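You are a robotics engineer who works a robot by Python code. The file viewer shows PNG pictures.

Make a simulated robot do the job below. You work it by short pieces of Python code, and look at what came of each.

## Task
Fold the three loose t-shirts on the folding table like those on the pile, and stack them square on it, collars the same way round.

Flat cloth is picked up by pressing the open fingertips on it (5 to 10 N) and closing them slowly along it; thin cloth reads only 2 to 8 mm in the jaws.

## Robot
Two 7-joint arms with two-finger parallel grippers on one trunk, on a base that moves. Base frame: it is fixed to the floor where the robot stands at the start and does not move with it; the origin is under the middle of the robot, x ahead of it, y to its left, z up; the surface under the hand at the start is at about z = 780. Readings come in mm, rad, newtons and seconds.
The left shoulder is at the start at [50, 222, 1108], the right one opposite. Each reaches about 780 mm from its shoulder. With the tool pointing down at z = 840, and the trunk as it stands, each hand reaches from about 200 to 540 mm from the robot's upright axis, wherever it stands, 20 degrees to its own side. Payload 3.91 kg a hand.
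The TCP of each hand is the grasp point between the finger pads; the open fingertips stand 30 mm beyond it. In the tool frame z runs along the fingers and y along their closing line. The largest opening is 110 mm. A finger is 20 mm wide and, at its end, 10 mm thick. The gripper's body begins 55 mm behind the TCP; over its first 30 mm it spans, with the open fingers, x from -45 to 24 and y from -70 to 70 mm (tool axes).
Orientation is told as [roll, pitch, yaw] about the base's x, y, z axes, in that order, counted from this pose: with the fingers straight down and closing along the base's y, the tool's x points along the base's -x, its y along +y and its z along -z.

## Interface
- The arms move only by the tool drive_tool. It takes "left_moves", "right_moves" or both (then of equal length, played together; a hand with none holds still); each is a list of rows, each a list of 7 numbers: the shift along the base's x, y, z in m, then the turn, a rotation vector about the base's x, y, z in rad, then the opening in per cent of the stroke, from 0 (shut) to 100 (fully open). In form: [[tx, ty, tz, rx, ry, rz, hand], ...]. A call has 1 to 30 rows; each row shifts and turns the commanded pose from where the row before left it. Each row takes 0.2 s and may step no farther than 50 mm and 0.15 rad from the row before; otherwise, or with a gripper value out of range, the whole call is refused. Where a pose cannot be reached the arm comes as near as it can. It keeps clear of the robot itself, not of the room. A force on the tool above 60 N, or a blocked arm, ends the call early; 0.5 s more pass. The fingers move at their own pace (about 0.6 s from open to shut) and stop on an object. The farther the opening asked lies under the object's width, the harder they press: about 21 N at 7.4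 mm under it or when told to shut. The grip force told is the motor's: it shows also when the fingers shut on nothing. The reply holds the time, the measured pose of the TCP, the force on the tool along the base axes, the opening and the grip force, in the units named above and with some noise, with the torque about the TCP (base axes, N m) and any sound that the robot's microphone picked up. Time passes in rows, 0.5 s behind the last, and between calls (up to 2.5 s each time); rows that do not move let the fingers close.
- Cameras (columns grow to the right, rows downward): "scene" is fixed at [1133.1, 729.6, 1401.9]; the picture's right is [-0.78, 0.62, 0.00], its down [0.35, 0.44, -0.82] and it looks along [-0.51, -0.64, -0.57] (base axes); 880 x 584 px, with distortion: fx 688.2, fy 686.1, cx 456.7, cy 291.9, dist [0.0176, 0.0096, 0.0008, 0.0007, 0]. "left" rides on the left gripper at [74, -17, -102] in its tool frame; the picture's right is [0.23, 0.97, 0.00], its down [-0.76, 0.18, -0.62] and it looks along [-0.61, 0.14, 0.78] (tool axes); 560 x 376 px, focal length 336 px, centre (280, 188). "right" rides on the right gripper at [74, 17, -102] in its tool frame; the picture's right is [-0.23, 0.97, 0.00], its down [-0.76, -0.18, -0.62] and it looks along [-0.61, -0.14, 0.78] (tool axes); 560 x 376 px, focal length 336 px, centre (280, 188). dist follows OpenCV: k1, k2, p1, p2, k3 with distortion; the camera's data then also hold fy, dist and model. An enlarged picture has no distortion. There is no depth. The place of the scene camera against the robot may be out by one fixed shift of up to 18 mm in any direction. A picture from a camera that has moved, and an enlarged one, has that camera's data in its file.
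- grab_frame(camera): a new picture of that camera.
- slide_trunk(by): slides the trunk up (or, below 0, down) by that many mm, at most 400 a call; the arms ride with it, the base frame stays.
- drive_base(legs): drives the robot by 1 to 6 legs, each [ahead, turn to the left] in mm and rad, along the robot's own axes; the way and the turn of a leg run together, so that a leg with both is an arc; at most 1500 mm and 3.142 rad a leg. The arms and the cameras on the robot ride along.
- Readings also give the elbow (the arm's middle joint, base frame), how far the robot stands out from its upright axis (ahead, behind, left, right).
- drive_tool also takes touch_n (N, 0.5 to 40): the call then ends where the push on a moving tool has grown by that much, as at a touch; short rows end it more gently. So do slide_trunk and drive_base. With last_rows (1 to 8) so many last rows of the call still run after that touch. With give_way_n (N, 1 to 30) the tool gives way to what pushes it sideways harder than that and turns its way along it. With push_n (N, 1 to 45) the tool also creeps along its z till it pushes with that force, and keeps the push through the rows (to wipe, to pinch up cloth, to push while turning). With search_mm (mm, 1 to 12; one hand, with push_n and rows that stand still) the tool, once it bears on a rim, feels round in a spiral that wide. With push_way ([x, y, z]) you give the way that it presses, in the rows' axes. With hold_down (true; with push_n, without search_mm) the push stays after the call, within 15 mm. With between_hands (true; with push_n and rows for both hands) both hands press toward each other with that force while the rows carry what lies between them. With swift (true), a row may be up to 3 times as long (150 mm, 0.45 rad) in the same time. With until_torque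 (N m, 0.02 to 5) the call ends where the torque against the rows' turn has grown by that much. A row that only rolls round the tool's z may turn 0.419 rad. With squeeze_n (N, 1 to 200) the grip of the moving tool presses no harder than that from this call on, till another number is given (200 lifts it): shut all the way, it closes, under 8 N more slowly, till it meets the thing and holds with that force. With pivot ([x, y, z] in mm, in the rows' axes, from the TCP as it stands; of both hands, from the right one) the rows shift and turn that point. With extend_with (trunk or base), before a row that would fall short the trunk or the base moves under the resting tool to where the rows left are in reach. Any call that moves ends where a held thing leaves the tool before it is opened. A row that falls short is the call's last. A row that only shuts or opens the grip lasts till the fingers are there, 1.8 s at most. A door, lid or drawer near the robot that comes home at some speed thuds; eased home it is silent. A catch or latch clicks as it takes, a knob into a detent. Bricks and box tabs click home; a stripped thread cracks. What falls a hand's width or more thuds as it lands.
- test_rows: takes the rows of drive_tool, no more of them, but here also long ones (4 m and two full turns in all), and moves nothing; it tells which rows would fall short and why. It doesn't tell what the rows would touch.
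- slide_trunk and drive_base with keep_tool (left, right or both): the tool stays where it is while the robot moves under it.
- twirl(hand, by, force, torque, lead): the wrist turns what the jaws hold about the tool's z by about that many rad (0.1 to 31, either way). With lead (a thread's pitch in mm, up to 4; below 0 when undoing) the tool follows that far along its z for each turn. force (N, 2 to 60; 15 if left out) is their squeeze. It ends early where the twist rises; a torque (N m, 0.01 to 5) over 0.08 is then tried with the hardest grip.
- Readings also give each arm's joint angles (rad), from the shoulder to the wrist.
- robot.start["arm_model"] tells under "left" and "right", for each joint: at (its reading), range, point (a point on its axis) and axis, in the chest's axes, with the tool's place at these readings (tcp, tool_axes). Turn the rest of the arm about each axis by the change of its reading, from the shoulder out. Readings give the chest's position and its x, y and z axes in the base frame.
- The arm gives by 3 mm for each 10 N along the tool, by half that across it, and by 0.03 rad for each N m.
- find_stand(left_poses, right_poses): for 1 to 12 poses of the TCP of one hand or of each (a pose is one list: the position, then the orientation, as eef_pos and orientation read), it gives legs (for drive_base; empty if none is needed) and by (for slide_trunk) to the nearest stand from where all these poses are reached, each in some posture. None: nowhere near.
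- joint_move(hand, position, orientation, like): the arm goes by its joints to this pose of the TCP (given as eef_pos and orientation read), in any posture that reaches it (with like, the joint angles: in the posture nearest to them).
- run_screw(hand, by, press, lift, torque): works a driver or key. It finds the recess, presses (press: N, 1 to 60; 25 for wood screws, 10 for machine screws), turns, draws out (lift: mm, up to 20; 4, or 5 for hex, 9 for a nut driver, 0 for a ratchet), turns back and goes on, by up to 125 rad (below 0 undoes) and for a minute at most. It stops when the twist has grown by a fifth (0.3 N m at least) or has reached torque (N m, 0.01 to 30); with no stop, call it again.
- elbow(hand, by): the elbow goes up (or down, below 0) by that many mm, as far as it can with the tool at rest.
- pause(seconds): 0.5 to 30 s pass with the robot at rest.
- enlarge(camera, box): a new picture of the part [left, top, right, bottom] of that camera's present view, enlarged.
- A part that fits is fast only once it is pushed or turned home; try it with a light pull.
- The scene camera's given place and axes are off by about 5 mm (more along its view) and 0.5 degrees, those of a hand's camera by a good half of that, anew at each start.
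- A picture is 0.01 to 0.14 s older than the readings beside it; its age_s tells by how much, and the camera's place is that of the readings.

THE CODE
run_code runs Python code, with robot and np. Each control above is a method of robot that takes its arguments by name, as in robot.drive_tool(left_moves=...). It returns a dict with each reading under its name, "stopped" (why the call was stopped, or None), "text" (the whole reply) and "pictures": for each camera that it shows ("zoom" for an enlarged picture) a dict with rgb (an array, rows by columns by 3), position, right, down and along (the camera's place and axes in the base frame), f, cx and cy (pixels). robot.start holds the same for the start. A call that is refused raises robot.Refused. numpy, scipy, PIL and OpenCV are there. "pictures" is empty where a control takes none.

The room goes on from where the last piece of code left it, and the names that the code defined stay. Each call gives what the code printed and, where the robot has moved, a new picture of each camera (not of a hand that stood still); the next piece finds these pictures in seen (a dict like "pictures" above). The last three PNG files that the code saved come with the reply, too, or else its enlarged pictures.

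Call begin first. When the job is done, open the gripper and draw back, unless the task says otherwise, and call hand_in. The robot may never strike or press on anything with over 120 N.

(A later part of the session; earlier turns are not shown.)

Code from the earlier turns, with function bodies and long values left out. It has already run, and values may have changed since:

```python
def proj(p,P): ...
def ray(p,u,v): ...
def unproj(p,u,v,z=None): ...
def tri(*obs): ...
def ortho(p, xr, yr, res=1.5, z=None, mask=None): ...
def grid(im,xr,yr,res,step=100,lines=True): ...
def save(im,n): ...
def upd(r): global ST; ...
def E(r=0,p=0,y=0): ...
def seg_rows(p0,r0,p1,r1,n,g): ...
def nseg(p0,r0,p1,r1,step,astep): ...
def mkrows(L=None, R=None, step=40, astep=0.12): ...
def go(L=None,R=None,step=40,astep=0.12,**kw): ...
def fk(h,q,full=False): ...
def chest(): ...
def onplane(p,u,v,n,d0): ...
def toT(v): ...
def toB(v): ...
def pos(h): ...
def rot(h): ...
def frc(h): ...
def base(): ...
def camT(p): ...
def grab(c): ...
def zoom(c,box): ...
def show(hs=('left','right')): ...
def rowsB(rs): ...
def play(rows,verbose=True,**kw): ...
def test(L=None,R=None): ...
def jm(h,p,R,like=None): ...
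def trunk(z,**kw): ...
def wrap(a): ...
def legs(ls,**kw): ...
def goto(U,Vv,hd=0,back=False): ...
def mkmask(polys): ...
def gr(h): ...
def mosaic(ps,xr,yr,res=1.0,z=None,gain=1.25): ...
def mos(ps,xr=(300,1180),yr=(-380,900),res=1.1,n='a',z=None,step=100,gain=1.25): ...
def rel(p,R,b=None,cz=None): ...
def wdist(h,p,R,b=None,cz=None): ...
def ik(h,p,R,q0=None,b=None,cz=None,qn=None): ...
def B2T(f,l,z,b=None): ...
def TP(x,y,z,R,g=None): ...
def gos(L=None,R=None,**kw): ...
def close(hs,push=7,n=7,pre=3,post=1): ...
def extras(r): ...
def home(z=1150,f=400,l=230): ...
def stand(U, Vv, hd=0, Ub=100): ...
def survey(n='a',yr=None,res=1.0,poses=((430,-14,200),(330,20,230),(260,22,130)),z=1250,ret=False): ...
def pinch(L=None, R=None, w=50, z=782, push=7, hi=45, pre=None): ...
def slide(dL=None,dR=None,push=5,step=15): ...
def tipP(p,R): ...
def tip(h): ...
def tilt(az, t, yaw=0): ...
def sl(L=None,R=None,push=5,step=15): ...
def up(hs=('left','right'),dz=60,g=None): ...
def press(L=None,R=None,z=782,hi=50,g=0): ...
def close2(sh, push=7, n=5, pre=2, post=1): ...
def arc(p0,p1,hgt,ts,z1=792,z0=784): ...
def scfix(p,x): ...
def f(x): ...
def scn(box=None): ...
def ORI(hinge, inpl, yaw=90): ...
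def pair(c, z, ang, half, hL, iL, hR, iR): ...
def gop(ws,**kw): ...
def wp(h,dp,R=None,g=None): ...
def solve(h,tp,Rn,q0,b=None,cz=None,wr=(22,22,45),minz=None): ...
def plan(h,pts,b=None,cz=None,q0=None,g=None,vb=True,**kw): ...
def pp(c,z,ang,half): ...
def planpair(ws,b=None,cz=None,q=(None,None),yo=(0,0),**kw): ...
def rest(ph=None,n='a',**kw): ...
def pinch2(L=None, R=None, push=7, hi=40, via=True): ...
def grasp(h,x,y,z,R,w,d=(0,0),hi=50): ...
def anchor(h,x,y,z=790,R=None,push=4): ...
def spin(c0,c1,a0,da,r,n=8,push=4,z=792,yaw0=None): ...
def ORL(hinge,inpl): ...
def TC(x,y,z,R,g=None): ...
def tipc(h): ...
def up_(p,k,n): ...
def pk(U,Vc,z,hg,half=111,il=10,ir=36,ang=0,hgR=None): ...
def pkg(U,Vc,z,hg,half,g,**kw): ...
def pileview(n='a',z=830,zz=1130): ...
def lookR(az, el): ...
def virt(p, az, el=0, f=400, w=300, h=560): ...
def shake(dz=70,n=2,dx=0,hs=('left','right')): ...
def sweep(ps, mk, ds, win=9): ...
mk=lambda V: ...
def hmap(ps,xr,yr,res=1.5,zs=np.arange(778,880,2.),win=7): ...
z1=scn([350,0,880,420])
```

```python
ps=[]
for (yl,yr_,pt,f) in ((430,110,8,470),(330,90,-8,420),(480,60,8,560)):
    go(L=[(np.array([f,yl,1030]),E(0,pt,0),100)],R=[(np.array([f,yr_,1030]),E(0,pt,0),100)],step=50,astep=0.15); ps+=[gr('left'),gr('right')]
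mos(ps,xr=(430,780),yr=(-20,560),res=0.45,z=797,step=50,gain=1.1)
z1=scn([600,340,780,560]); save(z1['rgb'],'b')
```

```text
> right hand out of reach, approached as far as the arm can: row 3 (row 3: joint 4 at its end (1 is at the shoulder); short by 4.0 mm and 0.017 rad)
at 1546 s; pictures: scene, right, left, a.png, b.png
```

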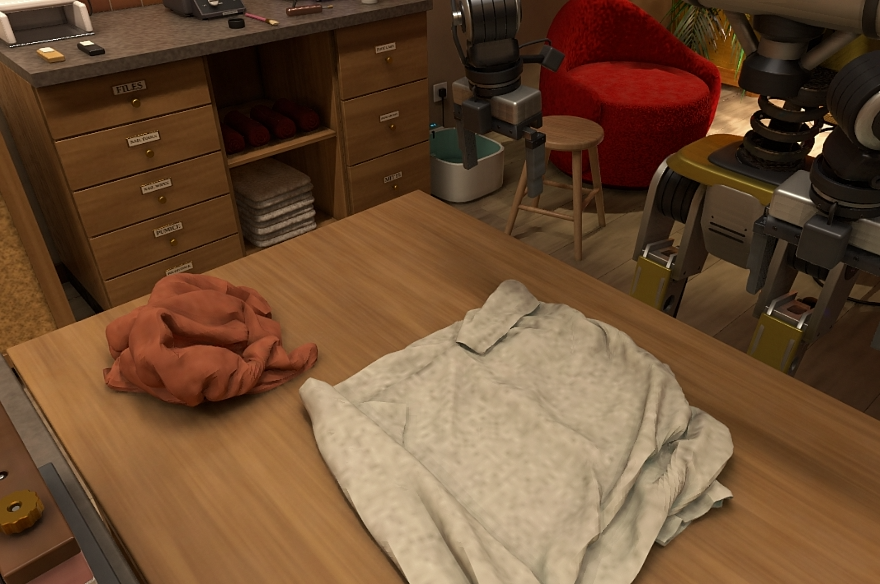

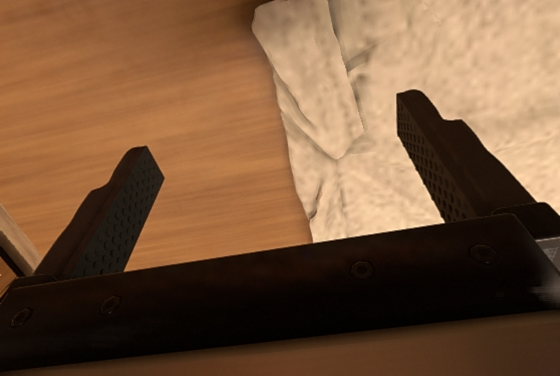

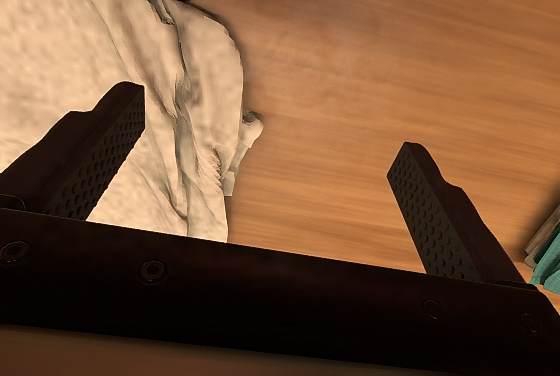

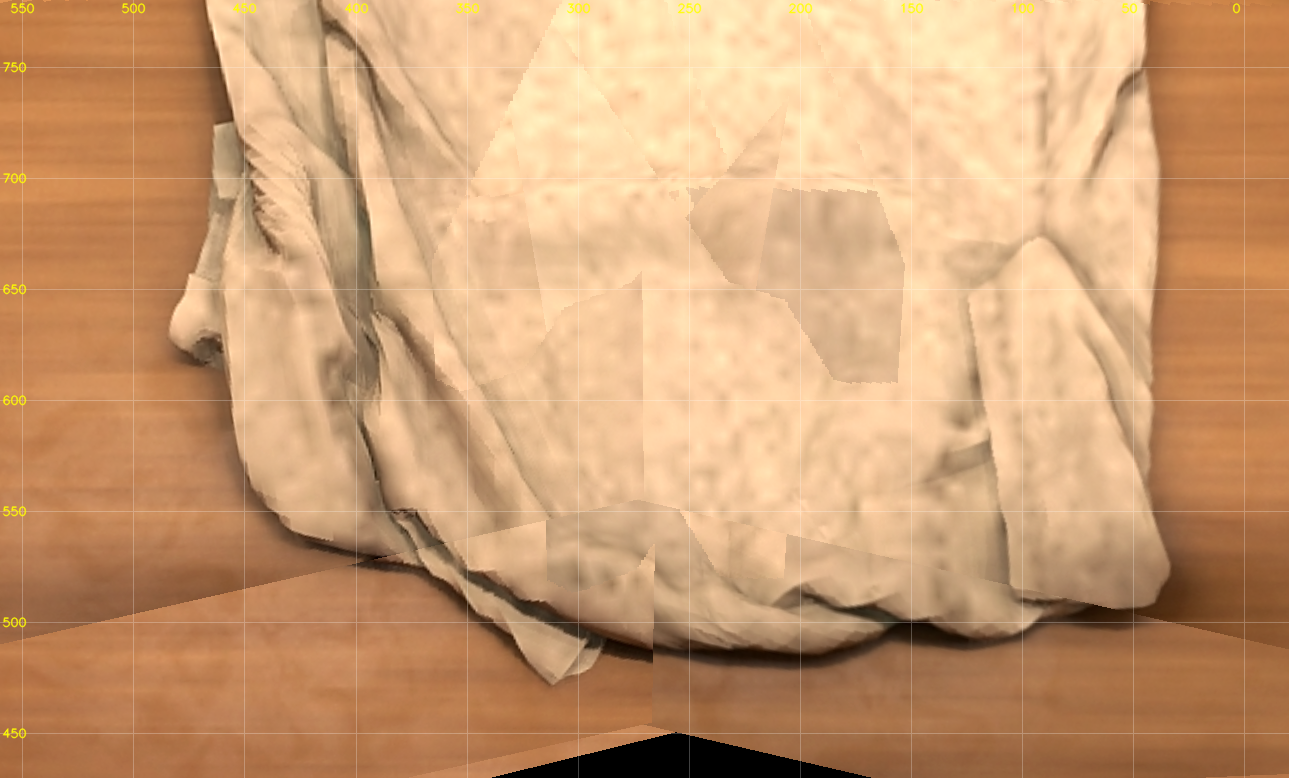

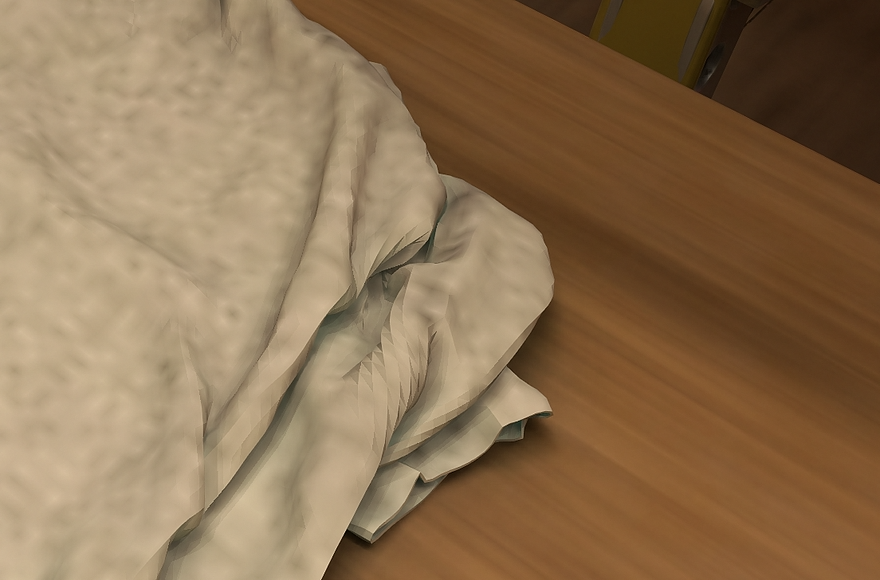

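```python
z1=scn([440,265,560,365]); save(z1['rgb'],'a')
go(R=[(np.array([560,110,930]),E(0,0,0),100)],L=[(np.array([560,470,930]),E(0,0,0),100)],step=50); pa=gr('right'); la=gr('left')
go(R=[(np.array([565,60,930]),E(0,0,0),100)],L=[(np.array([565,440,930]),E(0,0,0),100)],step=50); pb=gr('right'); lb=gr('left')
def hprint(ps,xr,yr,k=7,th=0.5,**kw):
    X,Y,dm,sc=hmap(ps,xr,yr,**kw)
    for i in range(0,X.shape[0],k): print(int(X[i,0]),' '.join(f'{dm[i,j]:4.0f}' if sc[i,j]>th else '   .' for j in range(0,X.shape[1],k)))
    print('   ',' '.join(f'{Y[0,j]:4.0f}' for j in range(0,X.shape[1],k)))
hprint([pa,pb],(540,700),(20,170),zs=np.arange(775,850,1.5))
mos([pa],xr=(490,720),yr=(-20,200),res=0.3,z=805,step=50,gain=1.1,n='b')
```

```text
700    .  838  844  844  805  802  844  844  844  802  800  844  796  844  844
689    .    .  847  848  776  811  802  800  800  805  796  793  790  848  848
679    .    .    .    .  790  787  787  799  804  805  804  799  793  787  817
668    .    .    .    .  800  794  796  802  806    .    .    .  793  788  828
658    .    .  804    .  792  794  804  806  812  805    .    .  790  787  838
647    .    .    .    .    .  798  802  806  818  810  805  800  792  848  811
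637    .    .    .    .    .  800  804  806  806  812  808  800  793    .  824
626    .    .    .    .    .  798  802  805  811  812  811  802  794  841  840
616    .    .    .    .  796  799  805  805  808  816  812    .  792  848  848
605    .    .    .    .  847  799  806  806  804  806  810  804  798    .  814
595    .    .    .    .  793  800  800  802  808    .  812  808  798    .  836
584  804  804    .  799  802  800  804  806  805  802  814  808  798    .  793
574  805  811    .  799  802  804  804  804  802  804    .    .    .    .  834
563  806    .    .  804  802  804  805  805  794  806  816  814  808  848  846
553    .    .    .    .  812  804  805  804  810  816  823  816  812  848  822
542  822    .    .    .    .  802  800  823  829  836  816  808  814  811  811
     170  160  149  138  128  118  107   96   86   76   65   54   44   34   23
at 1549 s; pictures: scene, right, left, a.png, b.png
```

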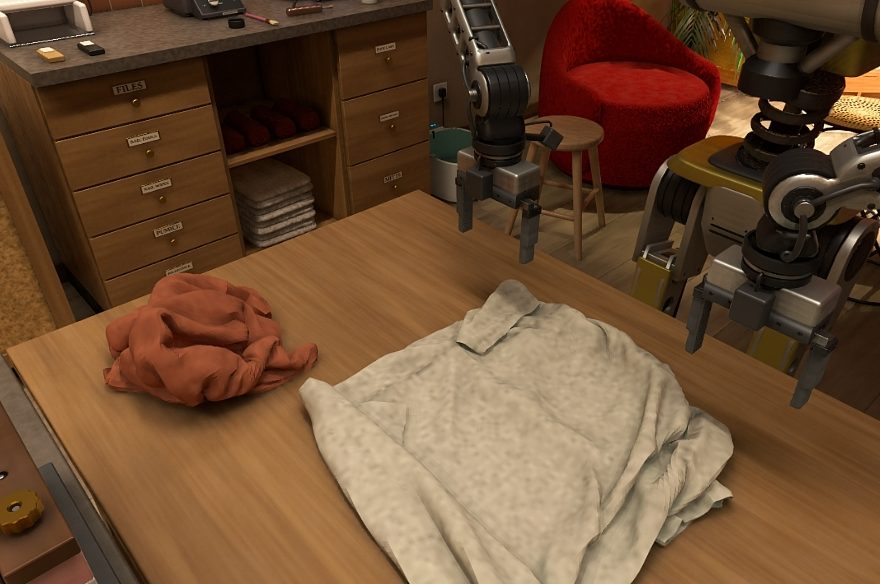

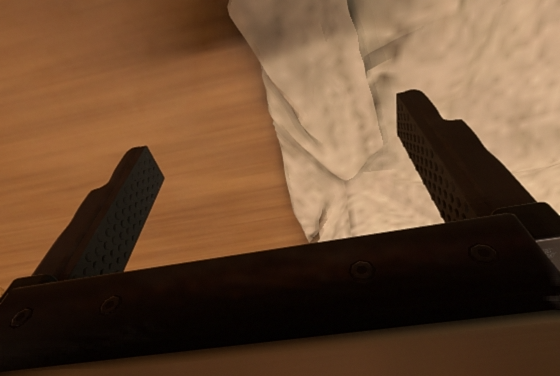

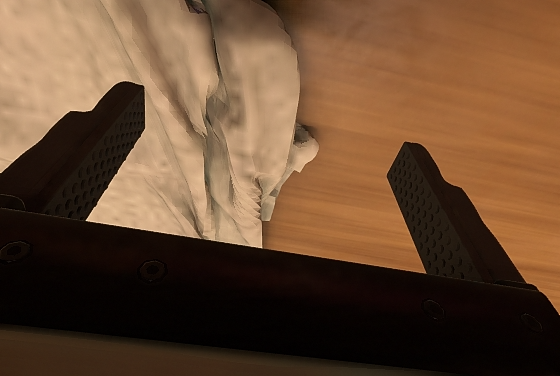

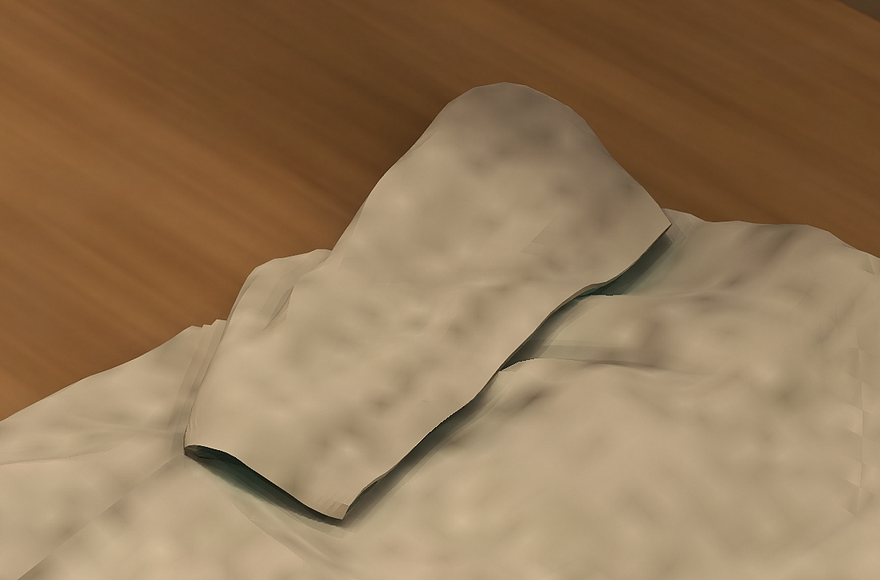

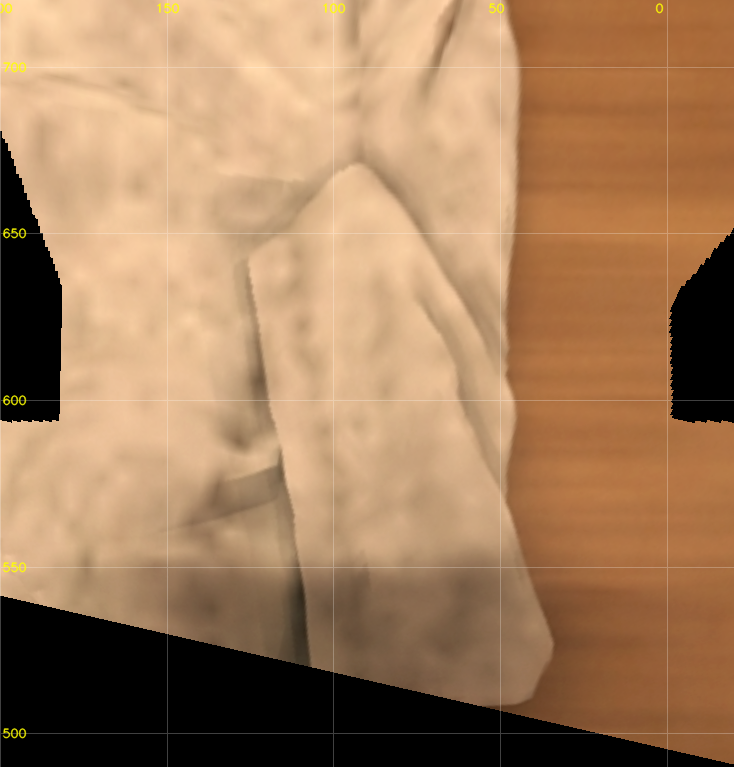

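```python
trunk(1130)
grasp('right',526,52,803,E(0,0,45),45,hi=60)
pinch2(L=(636,475,E(0,0,-90),48,(0,0),783),push=6)
gos(L=[TP(620,520,860,E(0,0,-90),0),TP(580,535,1100,E(0,0,-90),0)],R=[TP(535,10,900,E(0,0,60),0),TP(560,-40,1100,E(0,0,80),0)],step=25); show()
```

```text
right tip [525.2  52.2 804.9] w 4.0 gf 20.7 F [ 0.6  0.1 -0.7]
  left tip [636.5 473.6 781.5] w 7.8 gf 2.5 F [2.2 0.1 6.1]
left pos [ 578.9  534.3 1127.6] ori [ -0.4   0.2 -90.4] F [ 0.1 -0.2 -0.6] w 5.0 gf 20.9 elb [ 352.  688. 1239.] q [ 2.24  1.   -1.85  1.64  1.95 -1.84 -0.92]
right pos [ 562.3  -42.5 1128.6] ori [ 0.3  0.2 79.8] F [ 0.2 -0.1  0. ] w 3.9 gf 20.9 elb [ 348. -220. 1248.] q [ 2.25  0.93 -1.84  1.72  2.01 -1.79 -0.62]
t 1575.7 base [152.9 227.   -0.6] chestz 1132.2 stopped None 05:06
at 1576 s; pictures: scene, right, left
```

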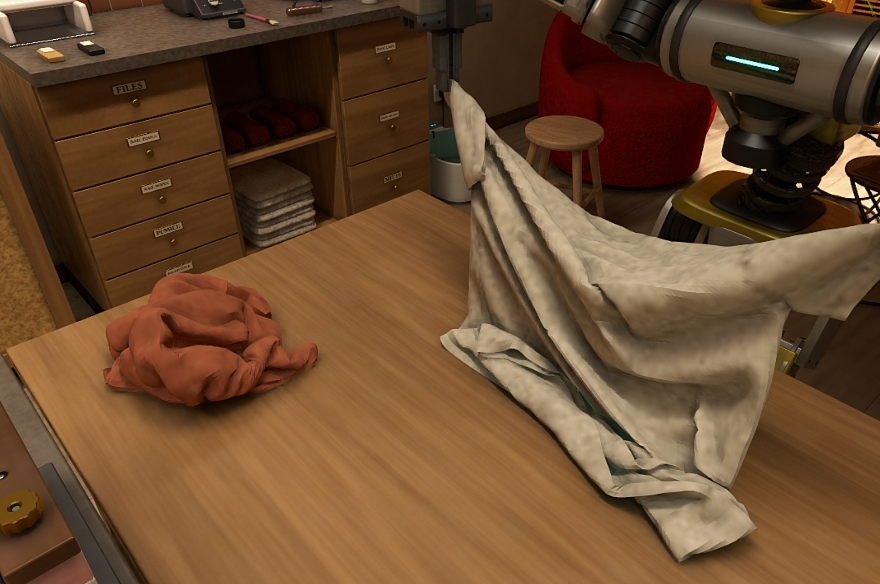

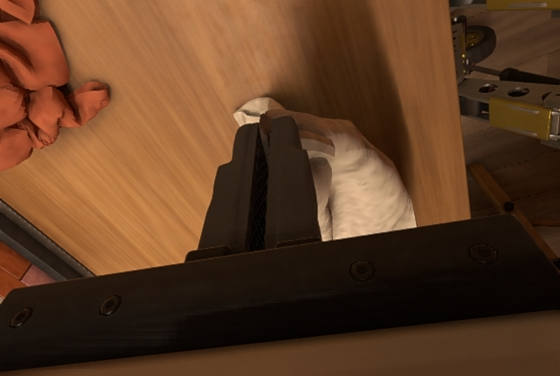

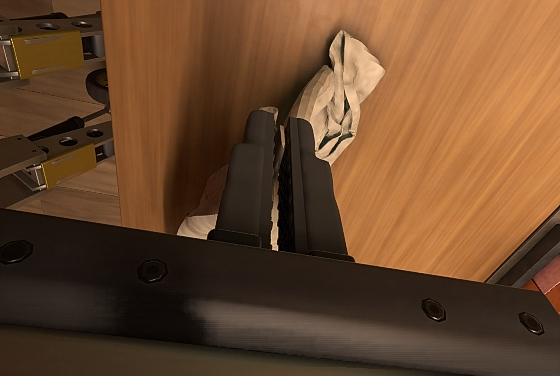

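```python
gos(L=[TP(540,575,1120,E(0,0,-90),0)],R=[TP(540,-65,1120,E(0,0,85),0)],step=20); show()
gos(L=[TP(490,575,990,E(0,0,-90),0)],R=[TP(490,-65,990,E(0,0,85),0)],step=20); robot.pause(seconds=0.5)
```

```text
left pos [ 540.9  575.5 1149.9] ori [ -0.2  -0.2 -89.8] F [ 0.2 -0.2 -0.4] w 5.0 gf 20.4 elb [ 315.  714. 1224.] q [ 2.32  1.14 -1.81  1.7   1.95 -1.96 -0.95]
right pos [ 539.5  -63.9 1149.8] ori [ 0.3 -0.1 85.1] F [-0.3  0.5 -0.3] w 3.9 gf 21.5 elb [ 326. -236. 1250.] q [ 2.33  1.01 -1.85  1.75  2.04 -1.87 -0.74]
t 1577.8 base [152.9 227.   -0.6] chestz 1131.5 stopped None 05:07
at 1580 s; pictures: scene, right, left
```

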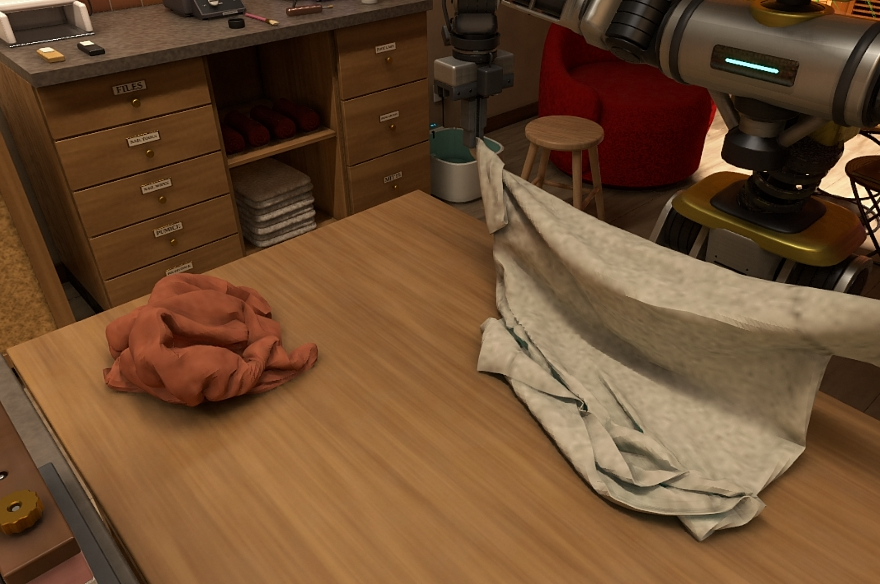

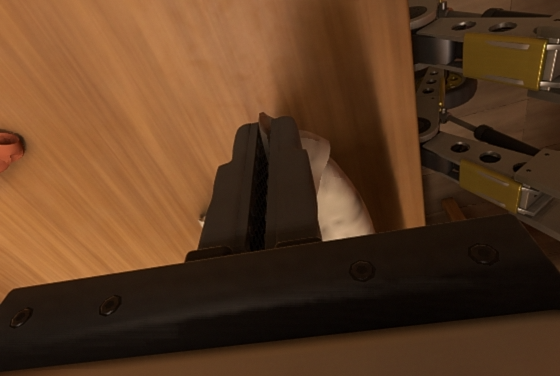

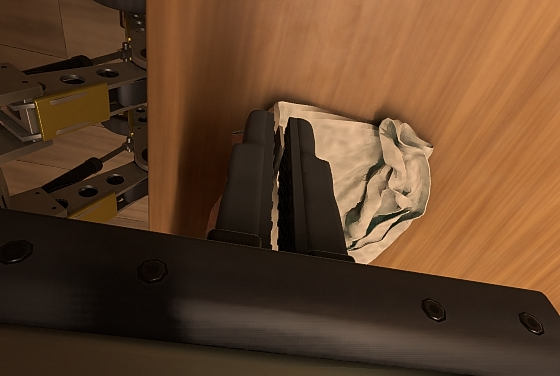

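```python
RL=tilt(-110,30,-110); RR=tilt(110,30,110)
gos(L=[TP(490,578,960,RL,0)],R=[TP(490,-68,960,RR,0)],step=20); robot.pause(seconds=0.5); show()
```

```text
left pos [496.2 590.8 989.6] ori [   0.6  -29.8 -110.3] F [-0.4 -1.  -0.6] w 4.9 gf 21.4 elb [ 247.  746. 1140.] q [ 2.    1.5  -1.94  1.8   2.13 -1.63 -1.59]
right pos [495.1 -81.2 989.8] ori [ -0.1 -30.  110.2] F [0.3 1.  0.9] w 3.9 gf 20.8 elb [ 258. -284. 1149.] q [ 2.01  1.4  -1.96  1.89  2.17 -1.52 -1.46]
t 1582.6 base [152.9 227.   -0.6] chestz 1129.2 stopped None 05:08
at 1583 s; pictures: scene, right, left
```

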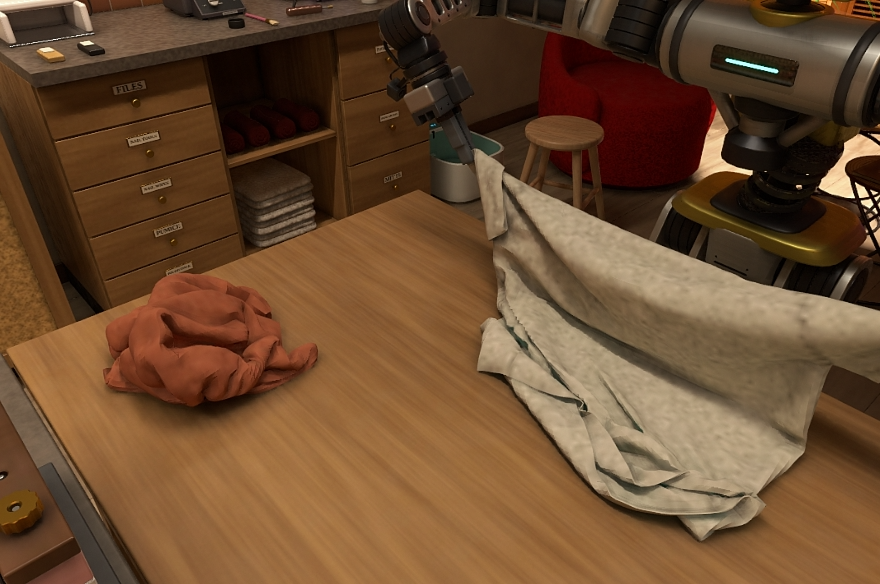

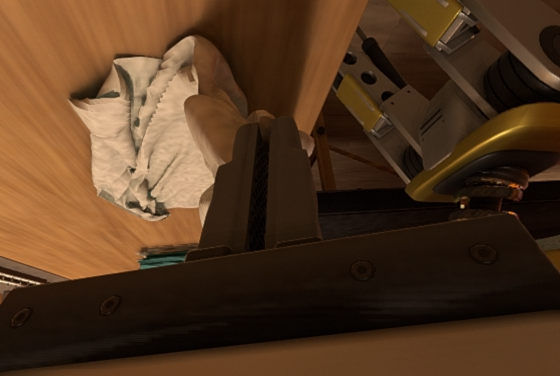

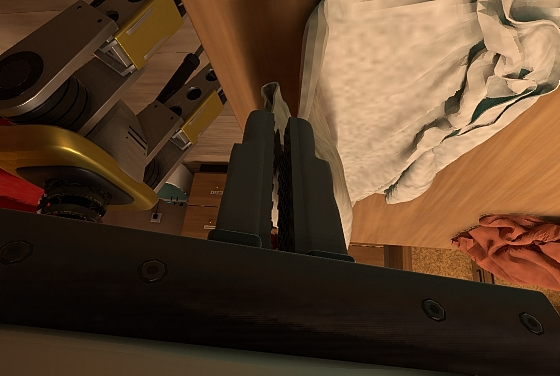

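```python
RL=tilt(-90,10,-90); RR=tilt(90,10,90)
gos(L=[TP(495,580,925,RL,0),TP(570,580,860,RL,0),TP(630,580,800,RL,0)],R=[TP(495,-70,925,RR,0),TP(570,-70,860,RR,0),TP(630,-70,800,RR,0)],step=18)
go(L=[TP(630,585,803,RL,35),TP(630,600,900,RL,50)],R=[TP(630,-75,803,RR,35),TP(630,-90,900,RR,50)],step=25)
ps=rest(yr=(-200,700),res=0.75,ph=((400,-5,200),(300,15,230),(300,15,110)))
mos(ps,xr=(350,950),yr=(-200,700),res=0.7,z=790,step=50,gain=1.1)
```

```text
at 1597 s; pictures: scene, right, left, a.png
```

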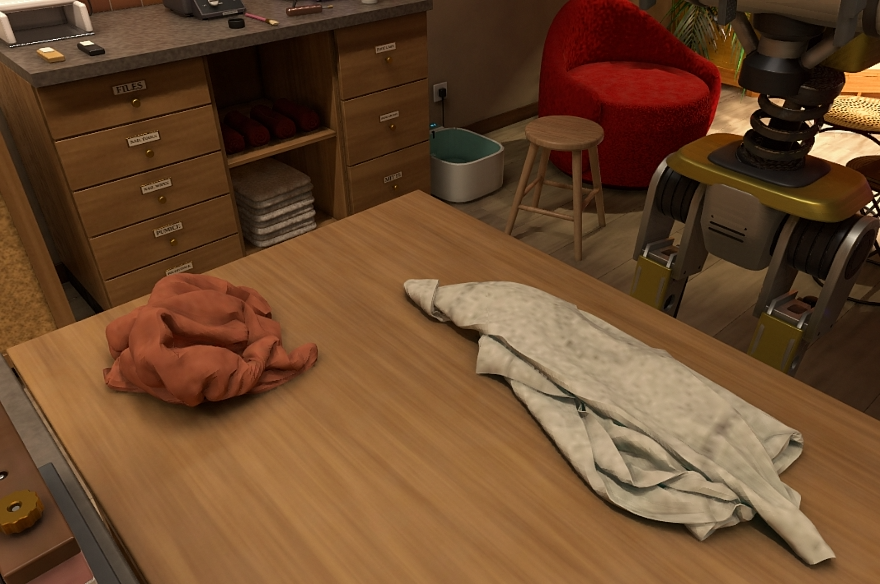

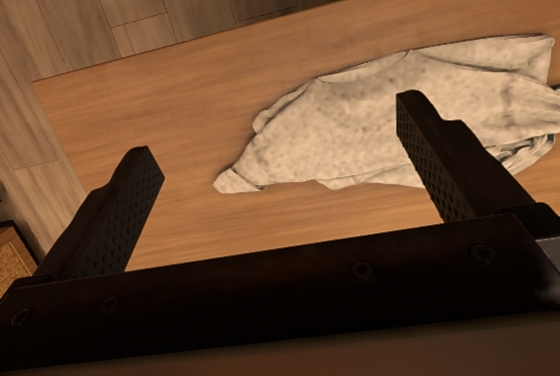

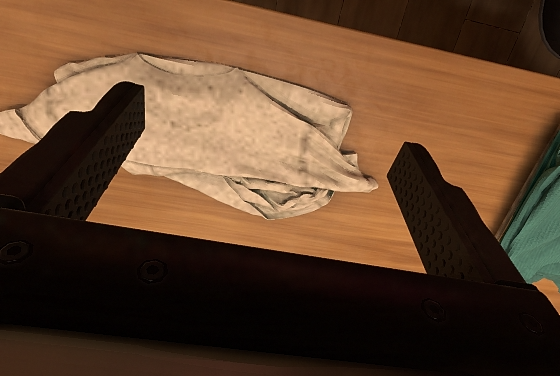

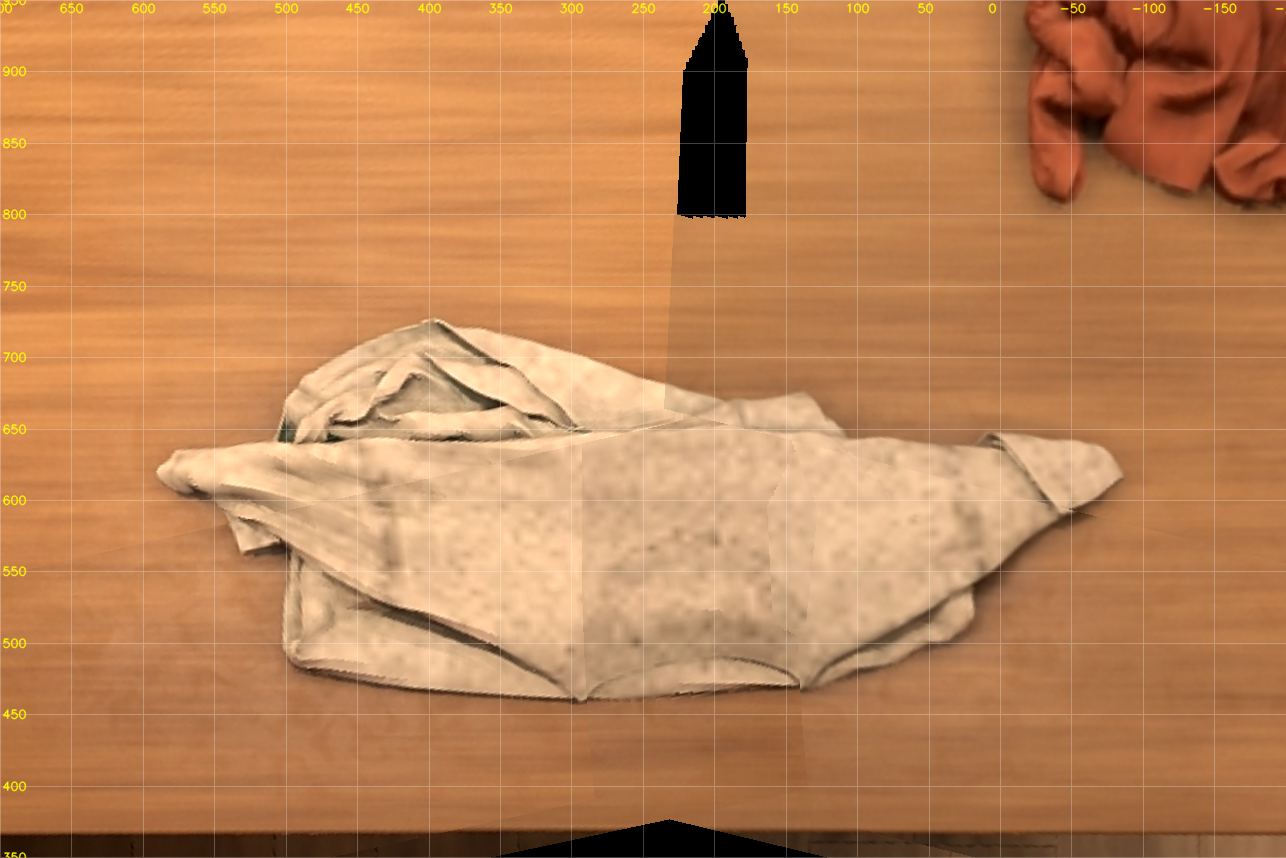

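```python
trunk(1150)
go(R=[(np.array([490,70,930]),E(0,0,0),100)],L=[(np.array([480,420,930]),E(0,0,0),100)],step=50); pa=gr('right'); la=gr('left')
go(R=[(np.array([470,20,930]),E(0,-6,0),100)],L=[(np.array([450,380,925]),E(0,-6,0),100)],step=50); pb=gr('right'); lb=gr('left')
hprint([la,lb],(465,600),(310,500),zs=np.arange(775,850,1.5))
hprint([pa,pb],(470,600),(-40,130),zs=np.arange(775,850,1.5))
mos([lb],xr=(440,640),yr=(270,540),res=0.35,z=810,step=50,gain=1.1,n='a')
mos([pb],xr=(440,640),yr=(-100,170),res=0.35,z=805,step=50,gain=1.1,n='b')
```

```text
600  818  814  820  817  840  793  804  805  796  804  804  808  808  796  800  805  808  796    .
589  806  804  818  817  811  808  808  810  804  806  805  800  802  802  805  805  800  802    .
579  806  808  829  805  811  816  814  805  811  808  806  806  802  800  802  796  798    .    .
568  808  811  804  808  814    .  823  812  818  812  814  810  805  805  805  805    .    .    .
558  792  808  811  811    .    .  808  805  805  808  808  805  806  804  802    .    .  822    .
547  792  798  808  808  805  808  814  816  810  810  816  812  808  810  808    .    .    .    .
537  794  784  812  818  814  811  811  805    .    .    .  810  810  808  808    .    .    .    .
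526    .    .  802  790  792  820  816  812  814  811  808    .  812  812  810    .    .    .    .
516    .    .  816  796  793  796  794  794  793  820  817  782  812  812  816    .    .    .  798
505    .    .    .  804  792  793  792  800  800  798  796  806  804  793  786  780    .    .  832
495    .    .  800  802  798  799  798  798  796  794  799  799  817  810  799  793  782  778  817
484  775  775  800  800  802  808    .    .  802    .  804    .  810  808  814  806  798  790  784
474    .    .  800  793  792  790  788  788  787  787  787  804  799  796    .  818  811  802  799
     500  490  479  468  458  448  437  426  416  406  395  384  374  364  353  342  332  322  311
600    .    .  790    .  824  817  824  823  824  830  824  812  836  830  823  814  806
589    .    .    .    .  822  823  822  826  828  828  818  816  844  835  826  817  812
579    .    .    .    .  828  826  824  826  828  828  824  823  848  814  796  798  798
568    .    .    .    .    .  829  829  830  829  829  834  816  817  799  800  804  775
558    .    .    .    .    .  830  832  832  834  824  824  823  806  805  787  787  787
547    .    .    .    .    .    .  832  818  822  832  808  811  811  788    .    .  798
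537  835    .    .    .    .  823  829  828  823  817  814  814    .  781  782  786  782
526  846  846    .    .    .    .    .  816  816  816  805  802    .  790  790  792  787
516  826    .    .    .    .    .  817  818  820  818  802    .    .  787  786  780  786
505  814    .    .    .  814  816  820  799  793  793  796    .  786  787  786  787  788
495  812    .  808  812  817  792  792  794  800  800    .  788  788  793  792  790  788
484  804  805  810  798  798  796  794    .    .  784  784  787  786  788  786  792  787
474  802  792  793  798  804    .    .    .    .    .  794  776    .  790  784  790  787
     130  120  109   98   88   78   67   56   46   36   25   14    4   -6  -17  -28  -38
at 1601 s; pictures: scene, right, left, a.png, b.png
```

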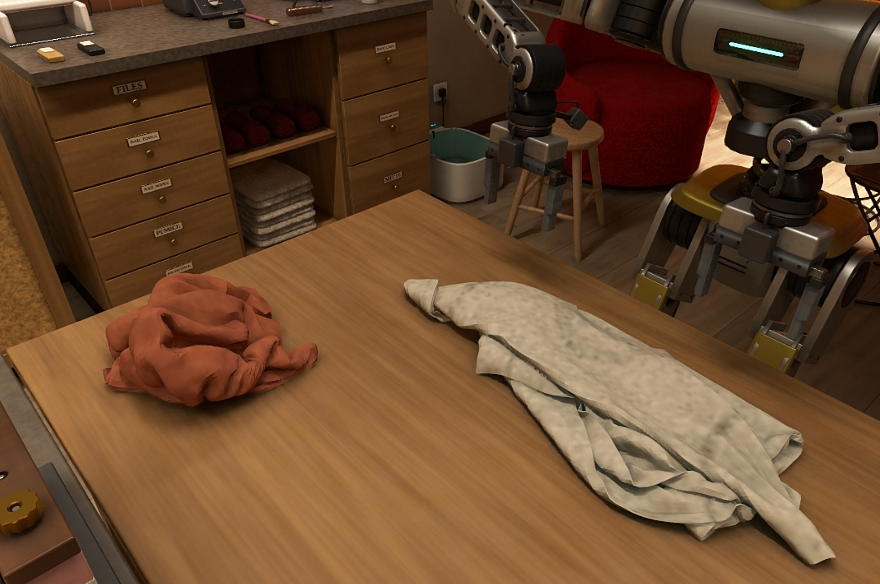

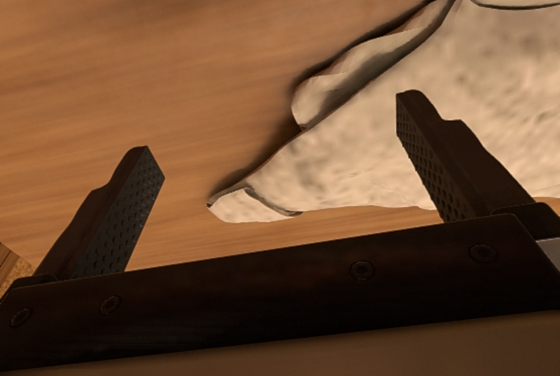

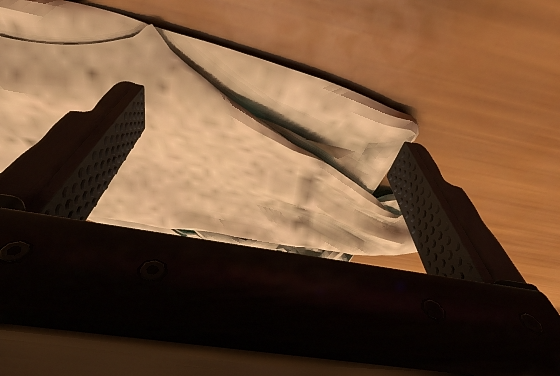

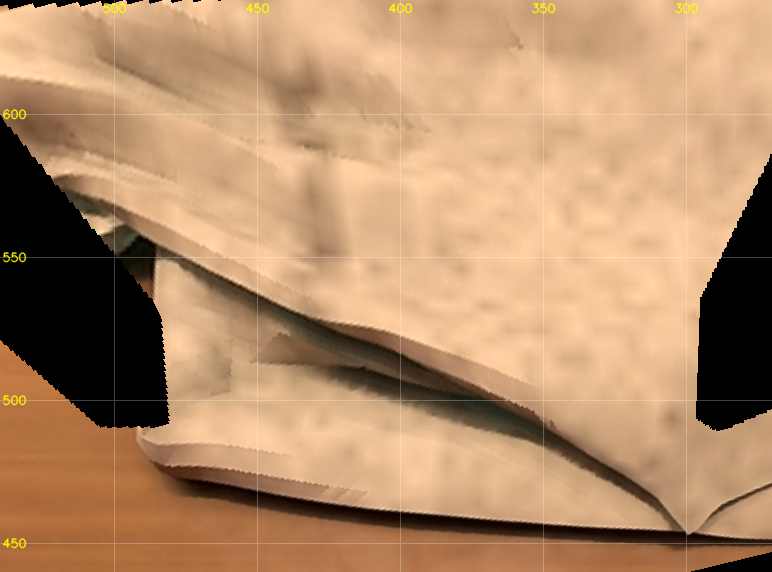

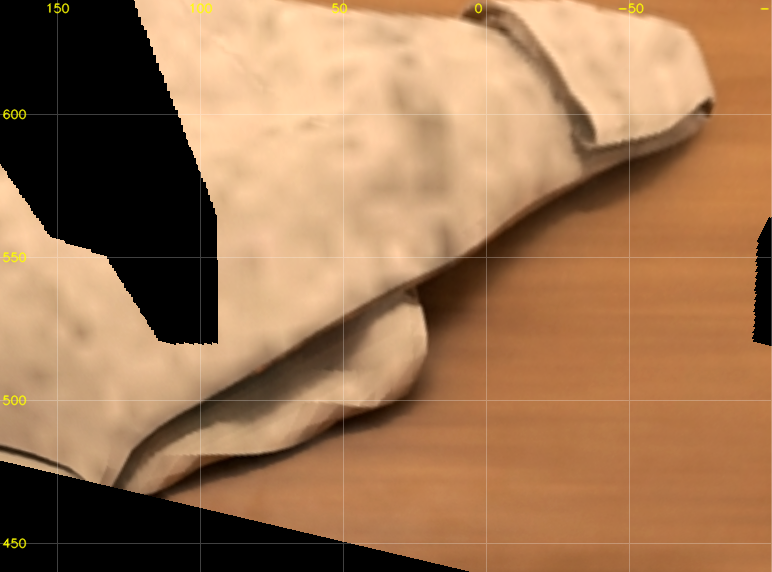

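```python
grasp('left',524,388,803.5,E(0,0,-112),40,hi=50)
grasp('right',539,48,807,E(0,0,118),40,hi=50)
gos(L=[TP(520,390,920,E(0,0,-100),0)],R=[TP(520,45,920,E(0,0,100),0)],step=20); show()
```

```text
left tip [525.6 388.5 804.3] w 4.3 gf 13.7 F [-0.3 -0.8  0.7]
  right tip [539.2  48.7 807.3] w 2.8 gf 3.5 F [ 0.6  0.3 -0.3]
left pos [519.  389.7 948.6] ori [  -0.2    0.3 -100.2] F [ 0.5 -0.8 -0.3] w 4.3 gf 13.6 elb [ 415.  643. 1230.] q [ 1.99  0.77 -2.08  2.12  1.73 -1.25 -0.49]
right pos [519.5  44.5 950.9] ori [ 0.4  0.1 99.8] F [ 0.2 -0.   0. ] w 2.7 gf 4.0 elb [ 396. -202. 1226.] q [ 2.    0.82 -2.08  2.1   1.73 -1.27 -0.57]
t 1625.6 base [152.9 227.   -0.6] chestz 1146.1 stopped None 05:14
at 1626 s; pictures: scene, right, left
```

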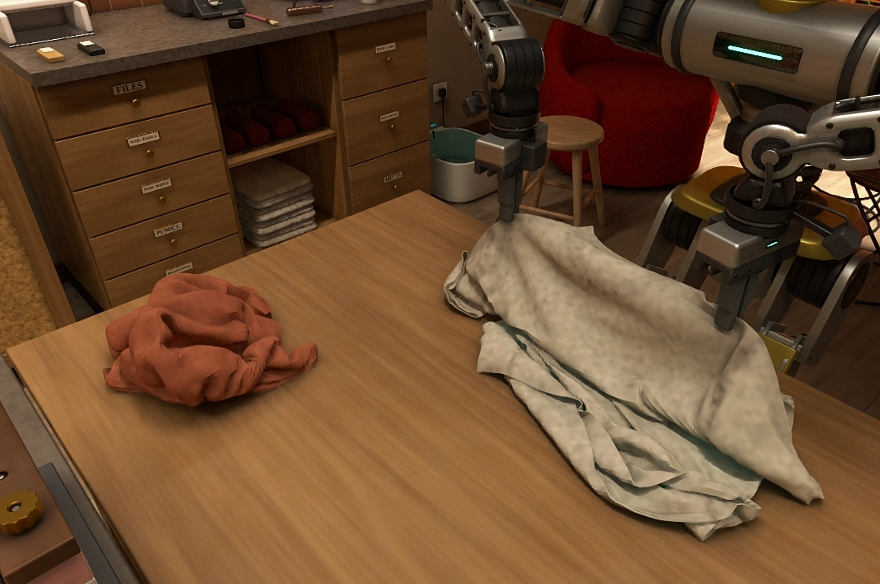

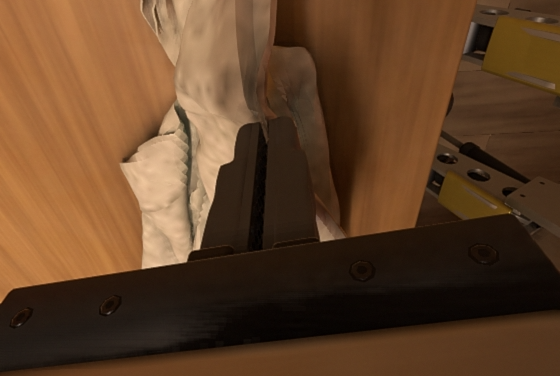

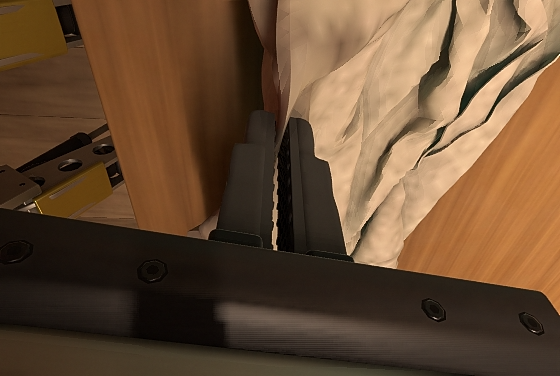

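```python
gos(L=[TP(570,400,1200,E(0,0,-90),0)],R=[TP(570,52,1200,E(0,0,90),0)],step=35)
trunk(1240)
gos(L=[TP(590,400,1470,tilt(0,24,-85),0)],R=[TP(590,52,1470,tilt(0,24,85),0)],step=35); shake(60,2); robot.pause(seconds=1); show()
z1=scn([350,0,880,420]); save(z1['rgb'],'a')
```

```text
left pos [ 576.9  397.5 1503.6] ori [ 23.9  -1.7 -85.7] F [-0.3 -0.7  0.1] w 4.2 gf 13.0 elb [ 296.  519. 1514.] q [ 2.86  0.29 -2.28  1.01  2.44 -1.75 -0.99]
right pos [ 577.5   54.1 1500.6] ori [-23.8  -1.8  85.4] F [ 0.9  1.2 -0.9] w 2.7 gf 3.8 elb [ 285.  -59. 1516.] q [ 2.88  0.26 -2.36  1.    2.51 -1.72 -1.03]
t 1636.0 base [152.9 227.   -0.6] chestz 1238.8 stopped None 05:16
at 1637 s; pictures: scene, right, left, a.png
```

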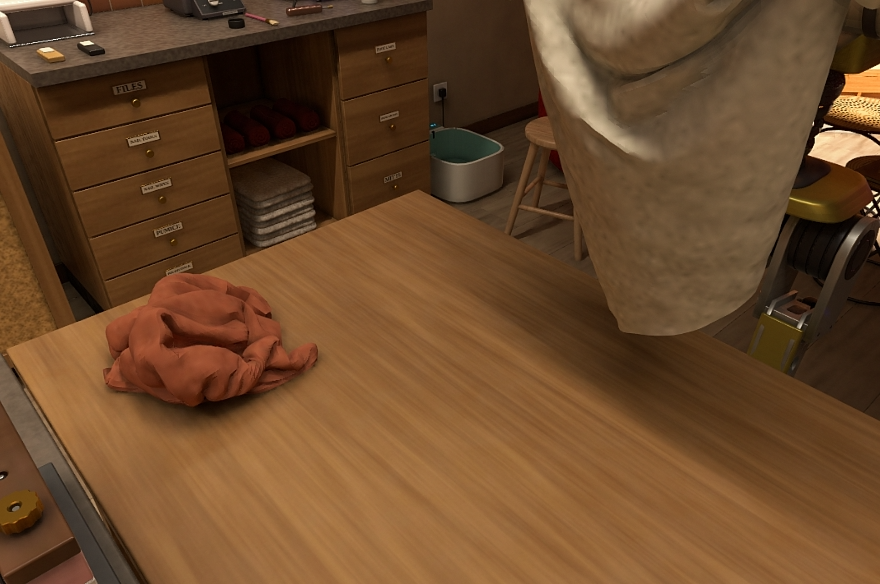

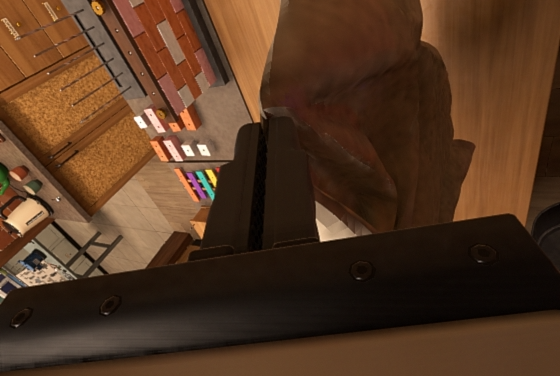

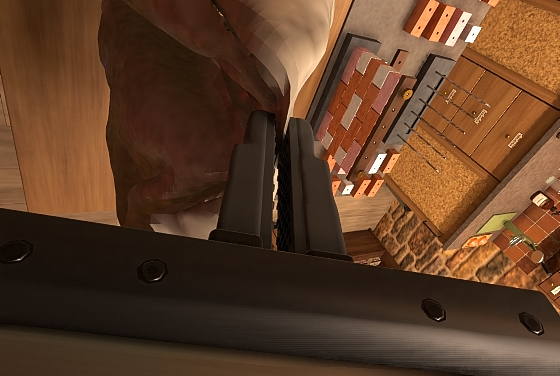

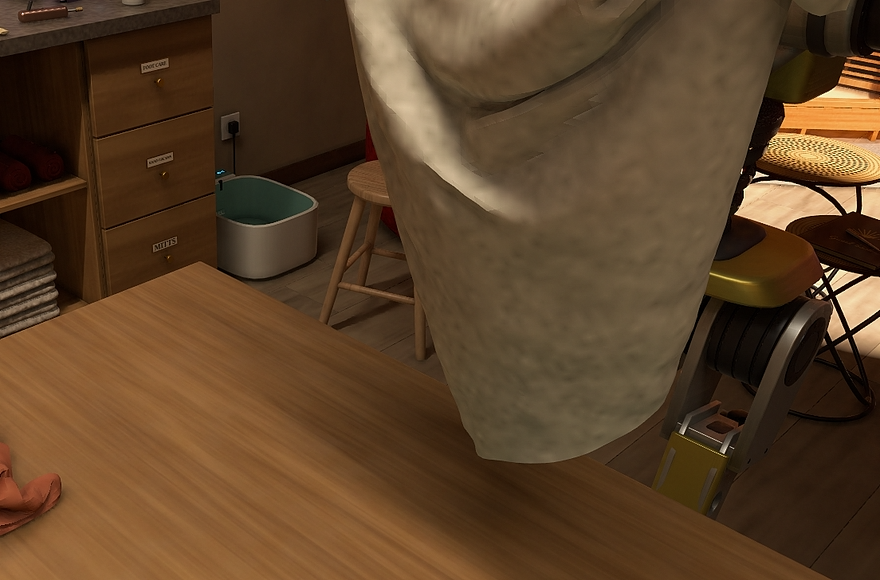

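```python
gos(L=[TP(590,413,1460,tilt(0,24,-135),0)],R=[TP(590,39,1460,tilt(0,24,135),0)],step=35); shake(50,2); robot.pause(seconds=1.5); show()
z1=scn([350,0,880,420]); save(z1['rgb'],'a')
```

```text
left pos [ 578.3  412.7 1491.9] ori [  17.6   16.6 -132.3] F [ 0.3 -3.5 -0.4] w 4.1 gf 13.2 elb [ 326.  561. 1487.] q [ 2.72  0.44 -1.94  1.1   2.16 -1.84 -1.73]
right pos [ 576.    39.3 1495.4] ori [-17.7  16.6 132.5] F [ 0.5  4.3 -0.5] w 3.2 gf 5.7 elb [ 311. -100. 1493.] q [ 2.74  0.42 -2.    1.06  2.21 -1.82 -1.78]
t 1641.0 base [152.9 227.   -0.6] chestz 1239.0 stopped None 05:17
at 1643 s; pictures: scene, right, left, a.png
```

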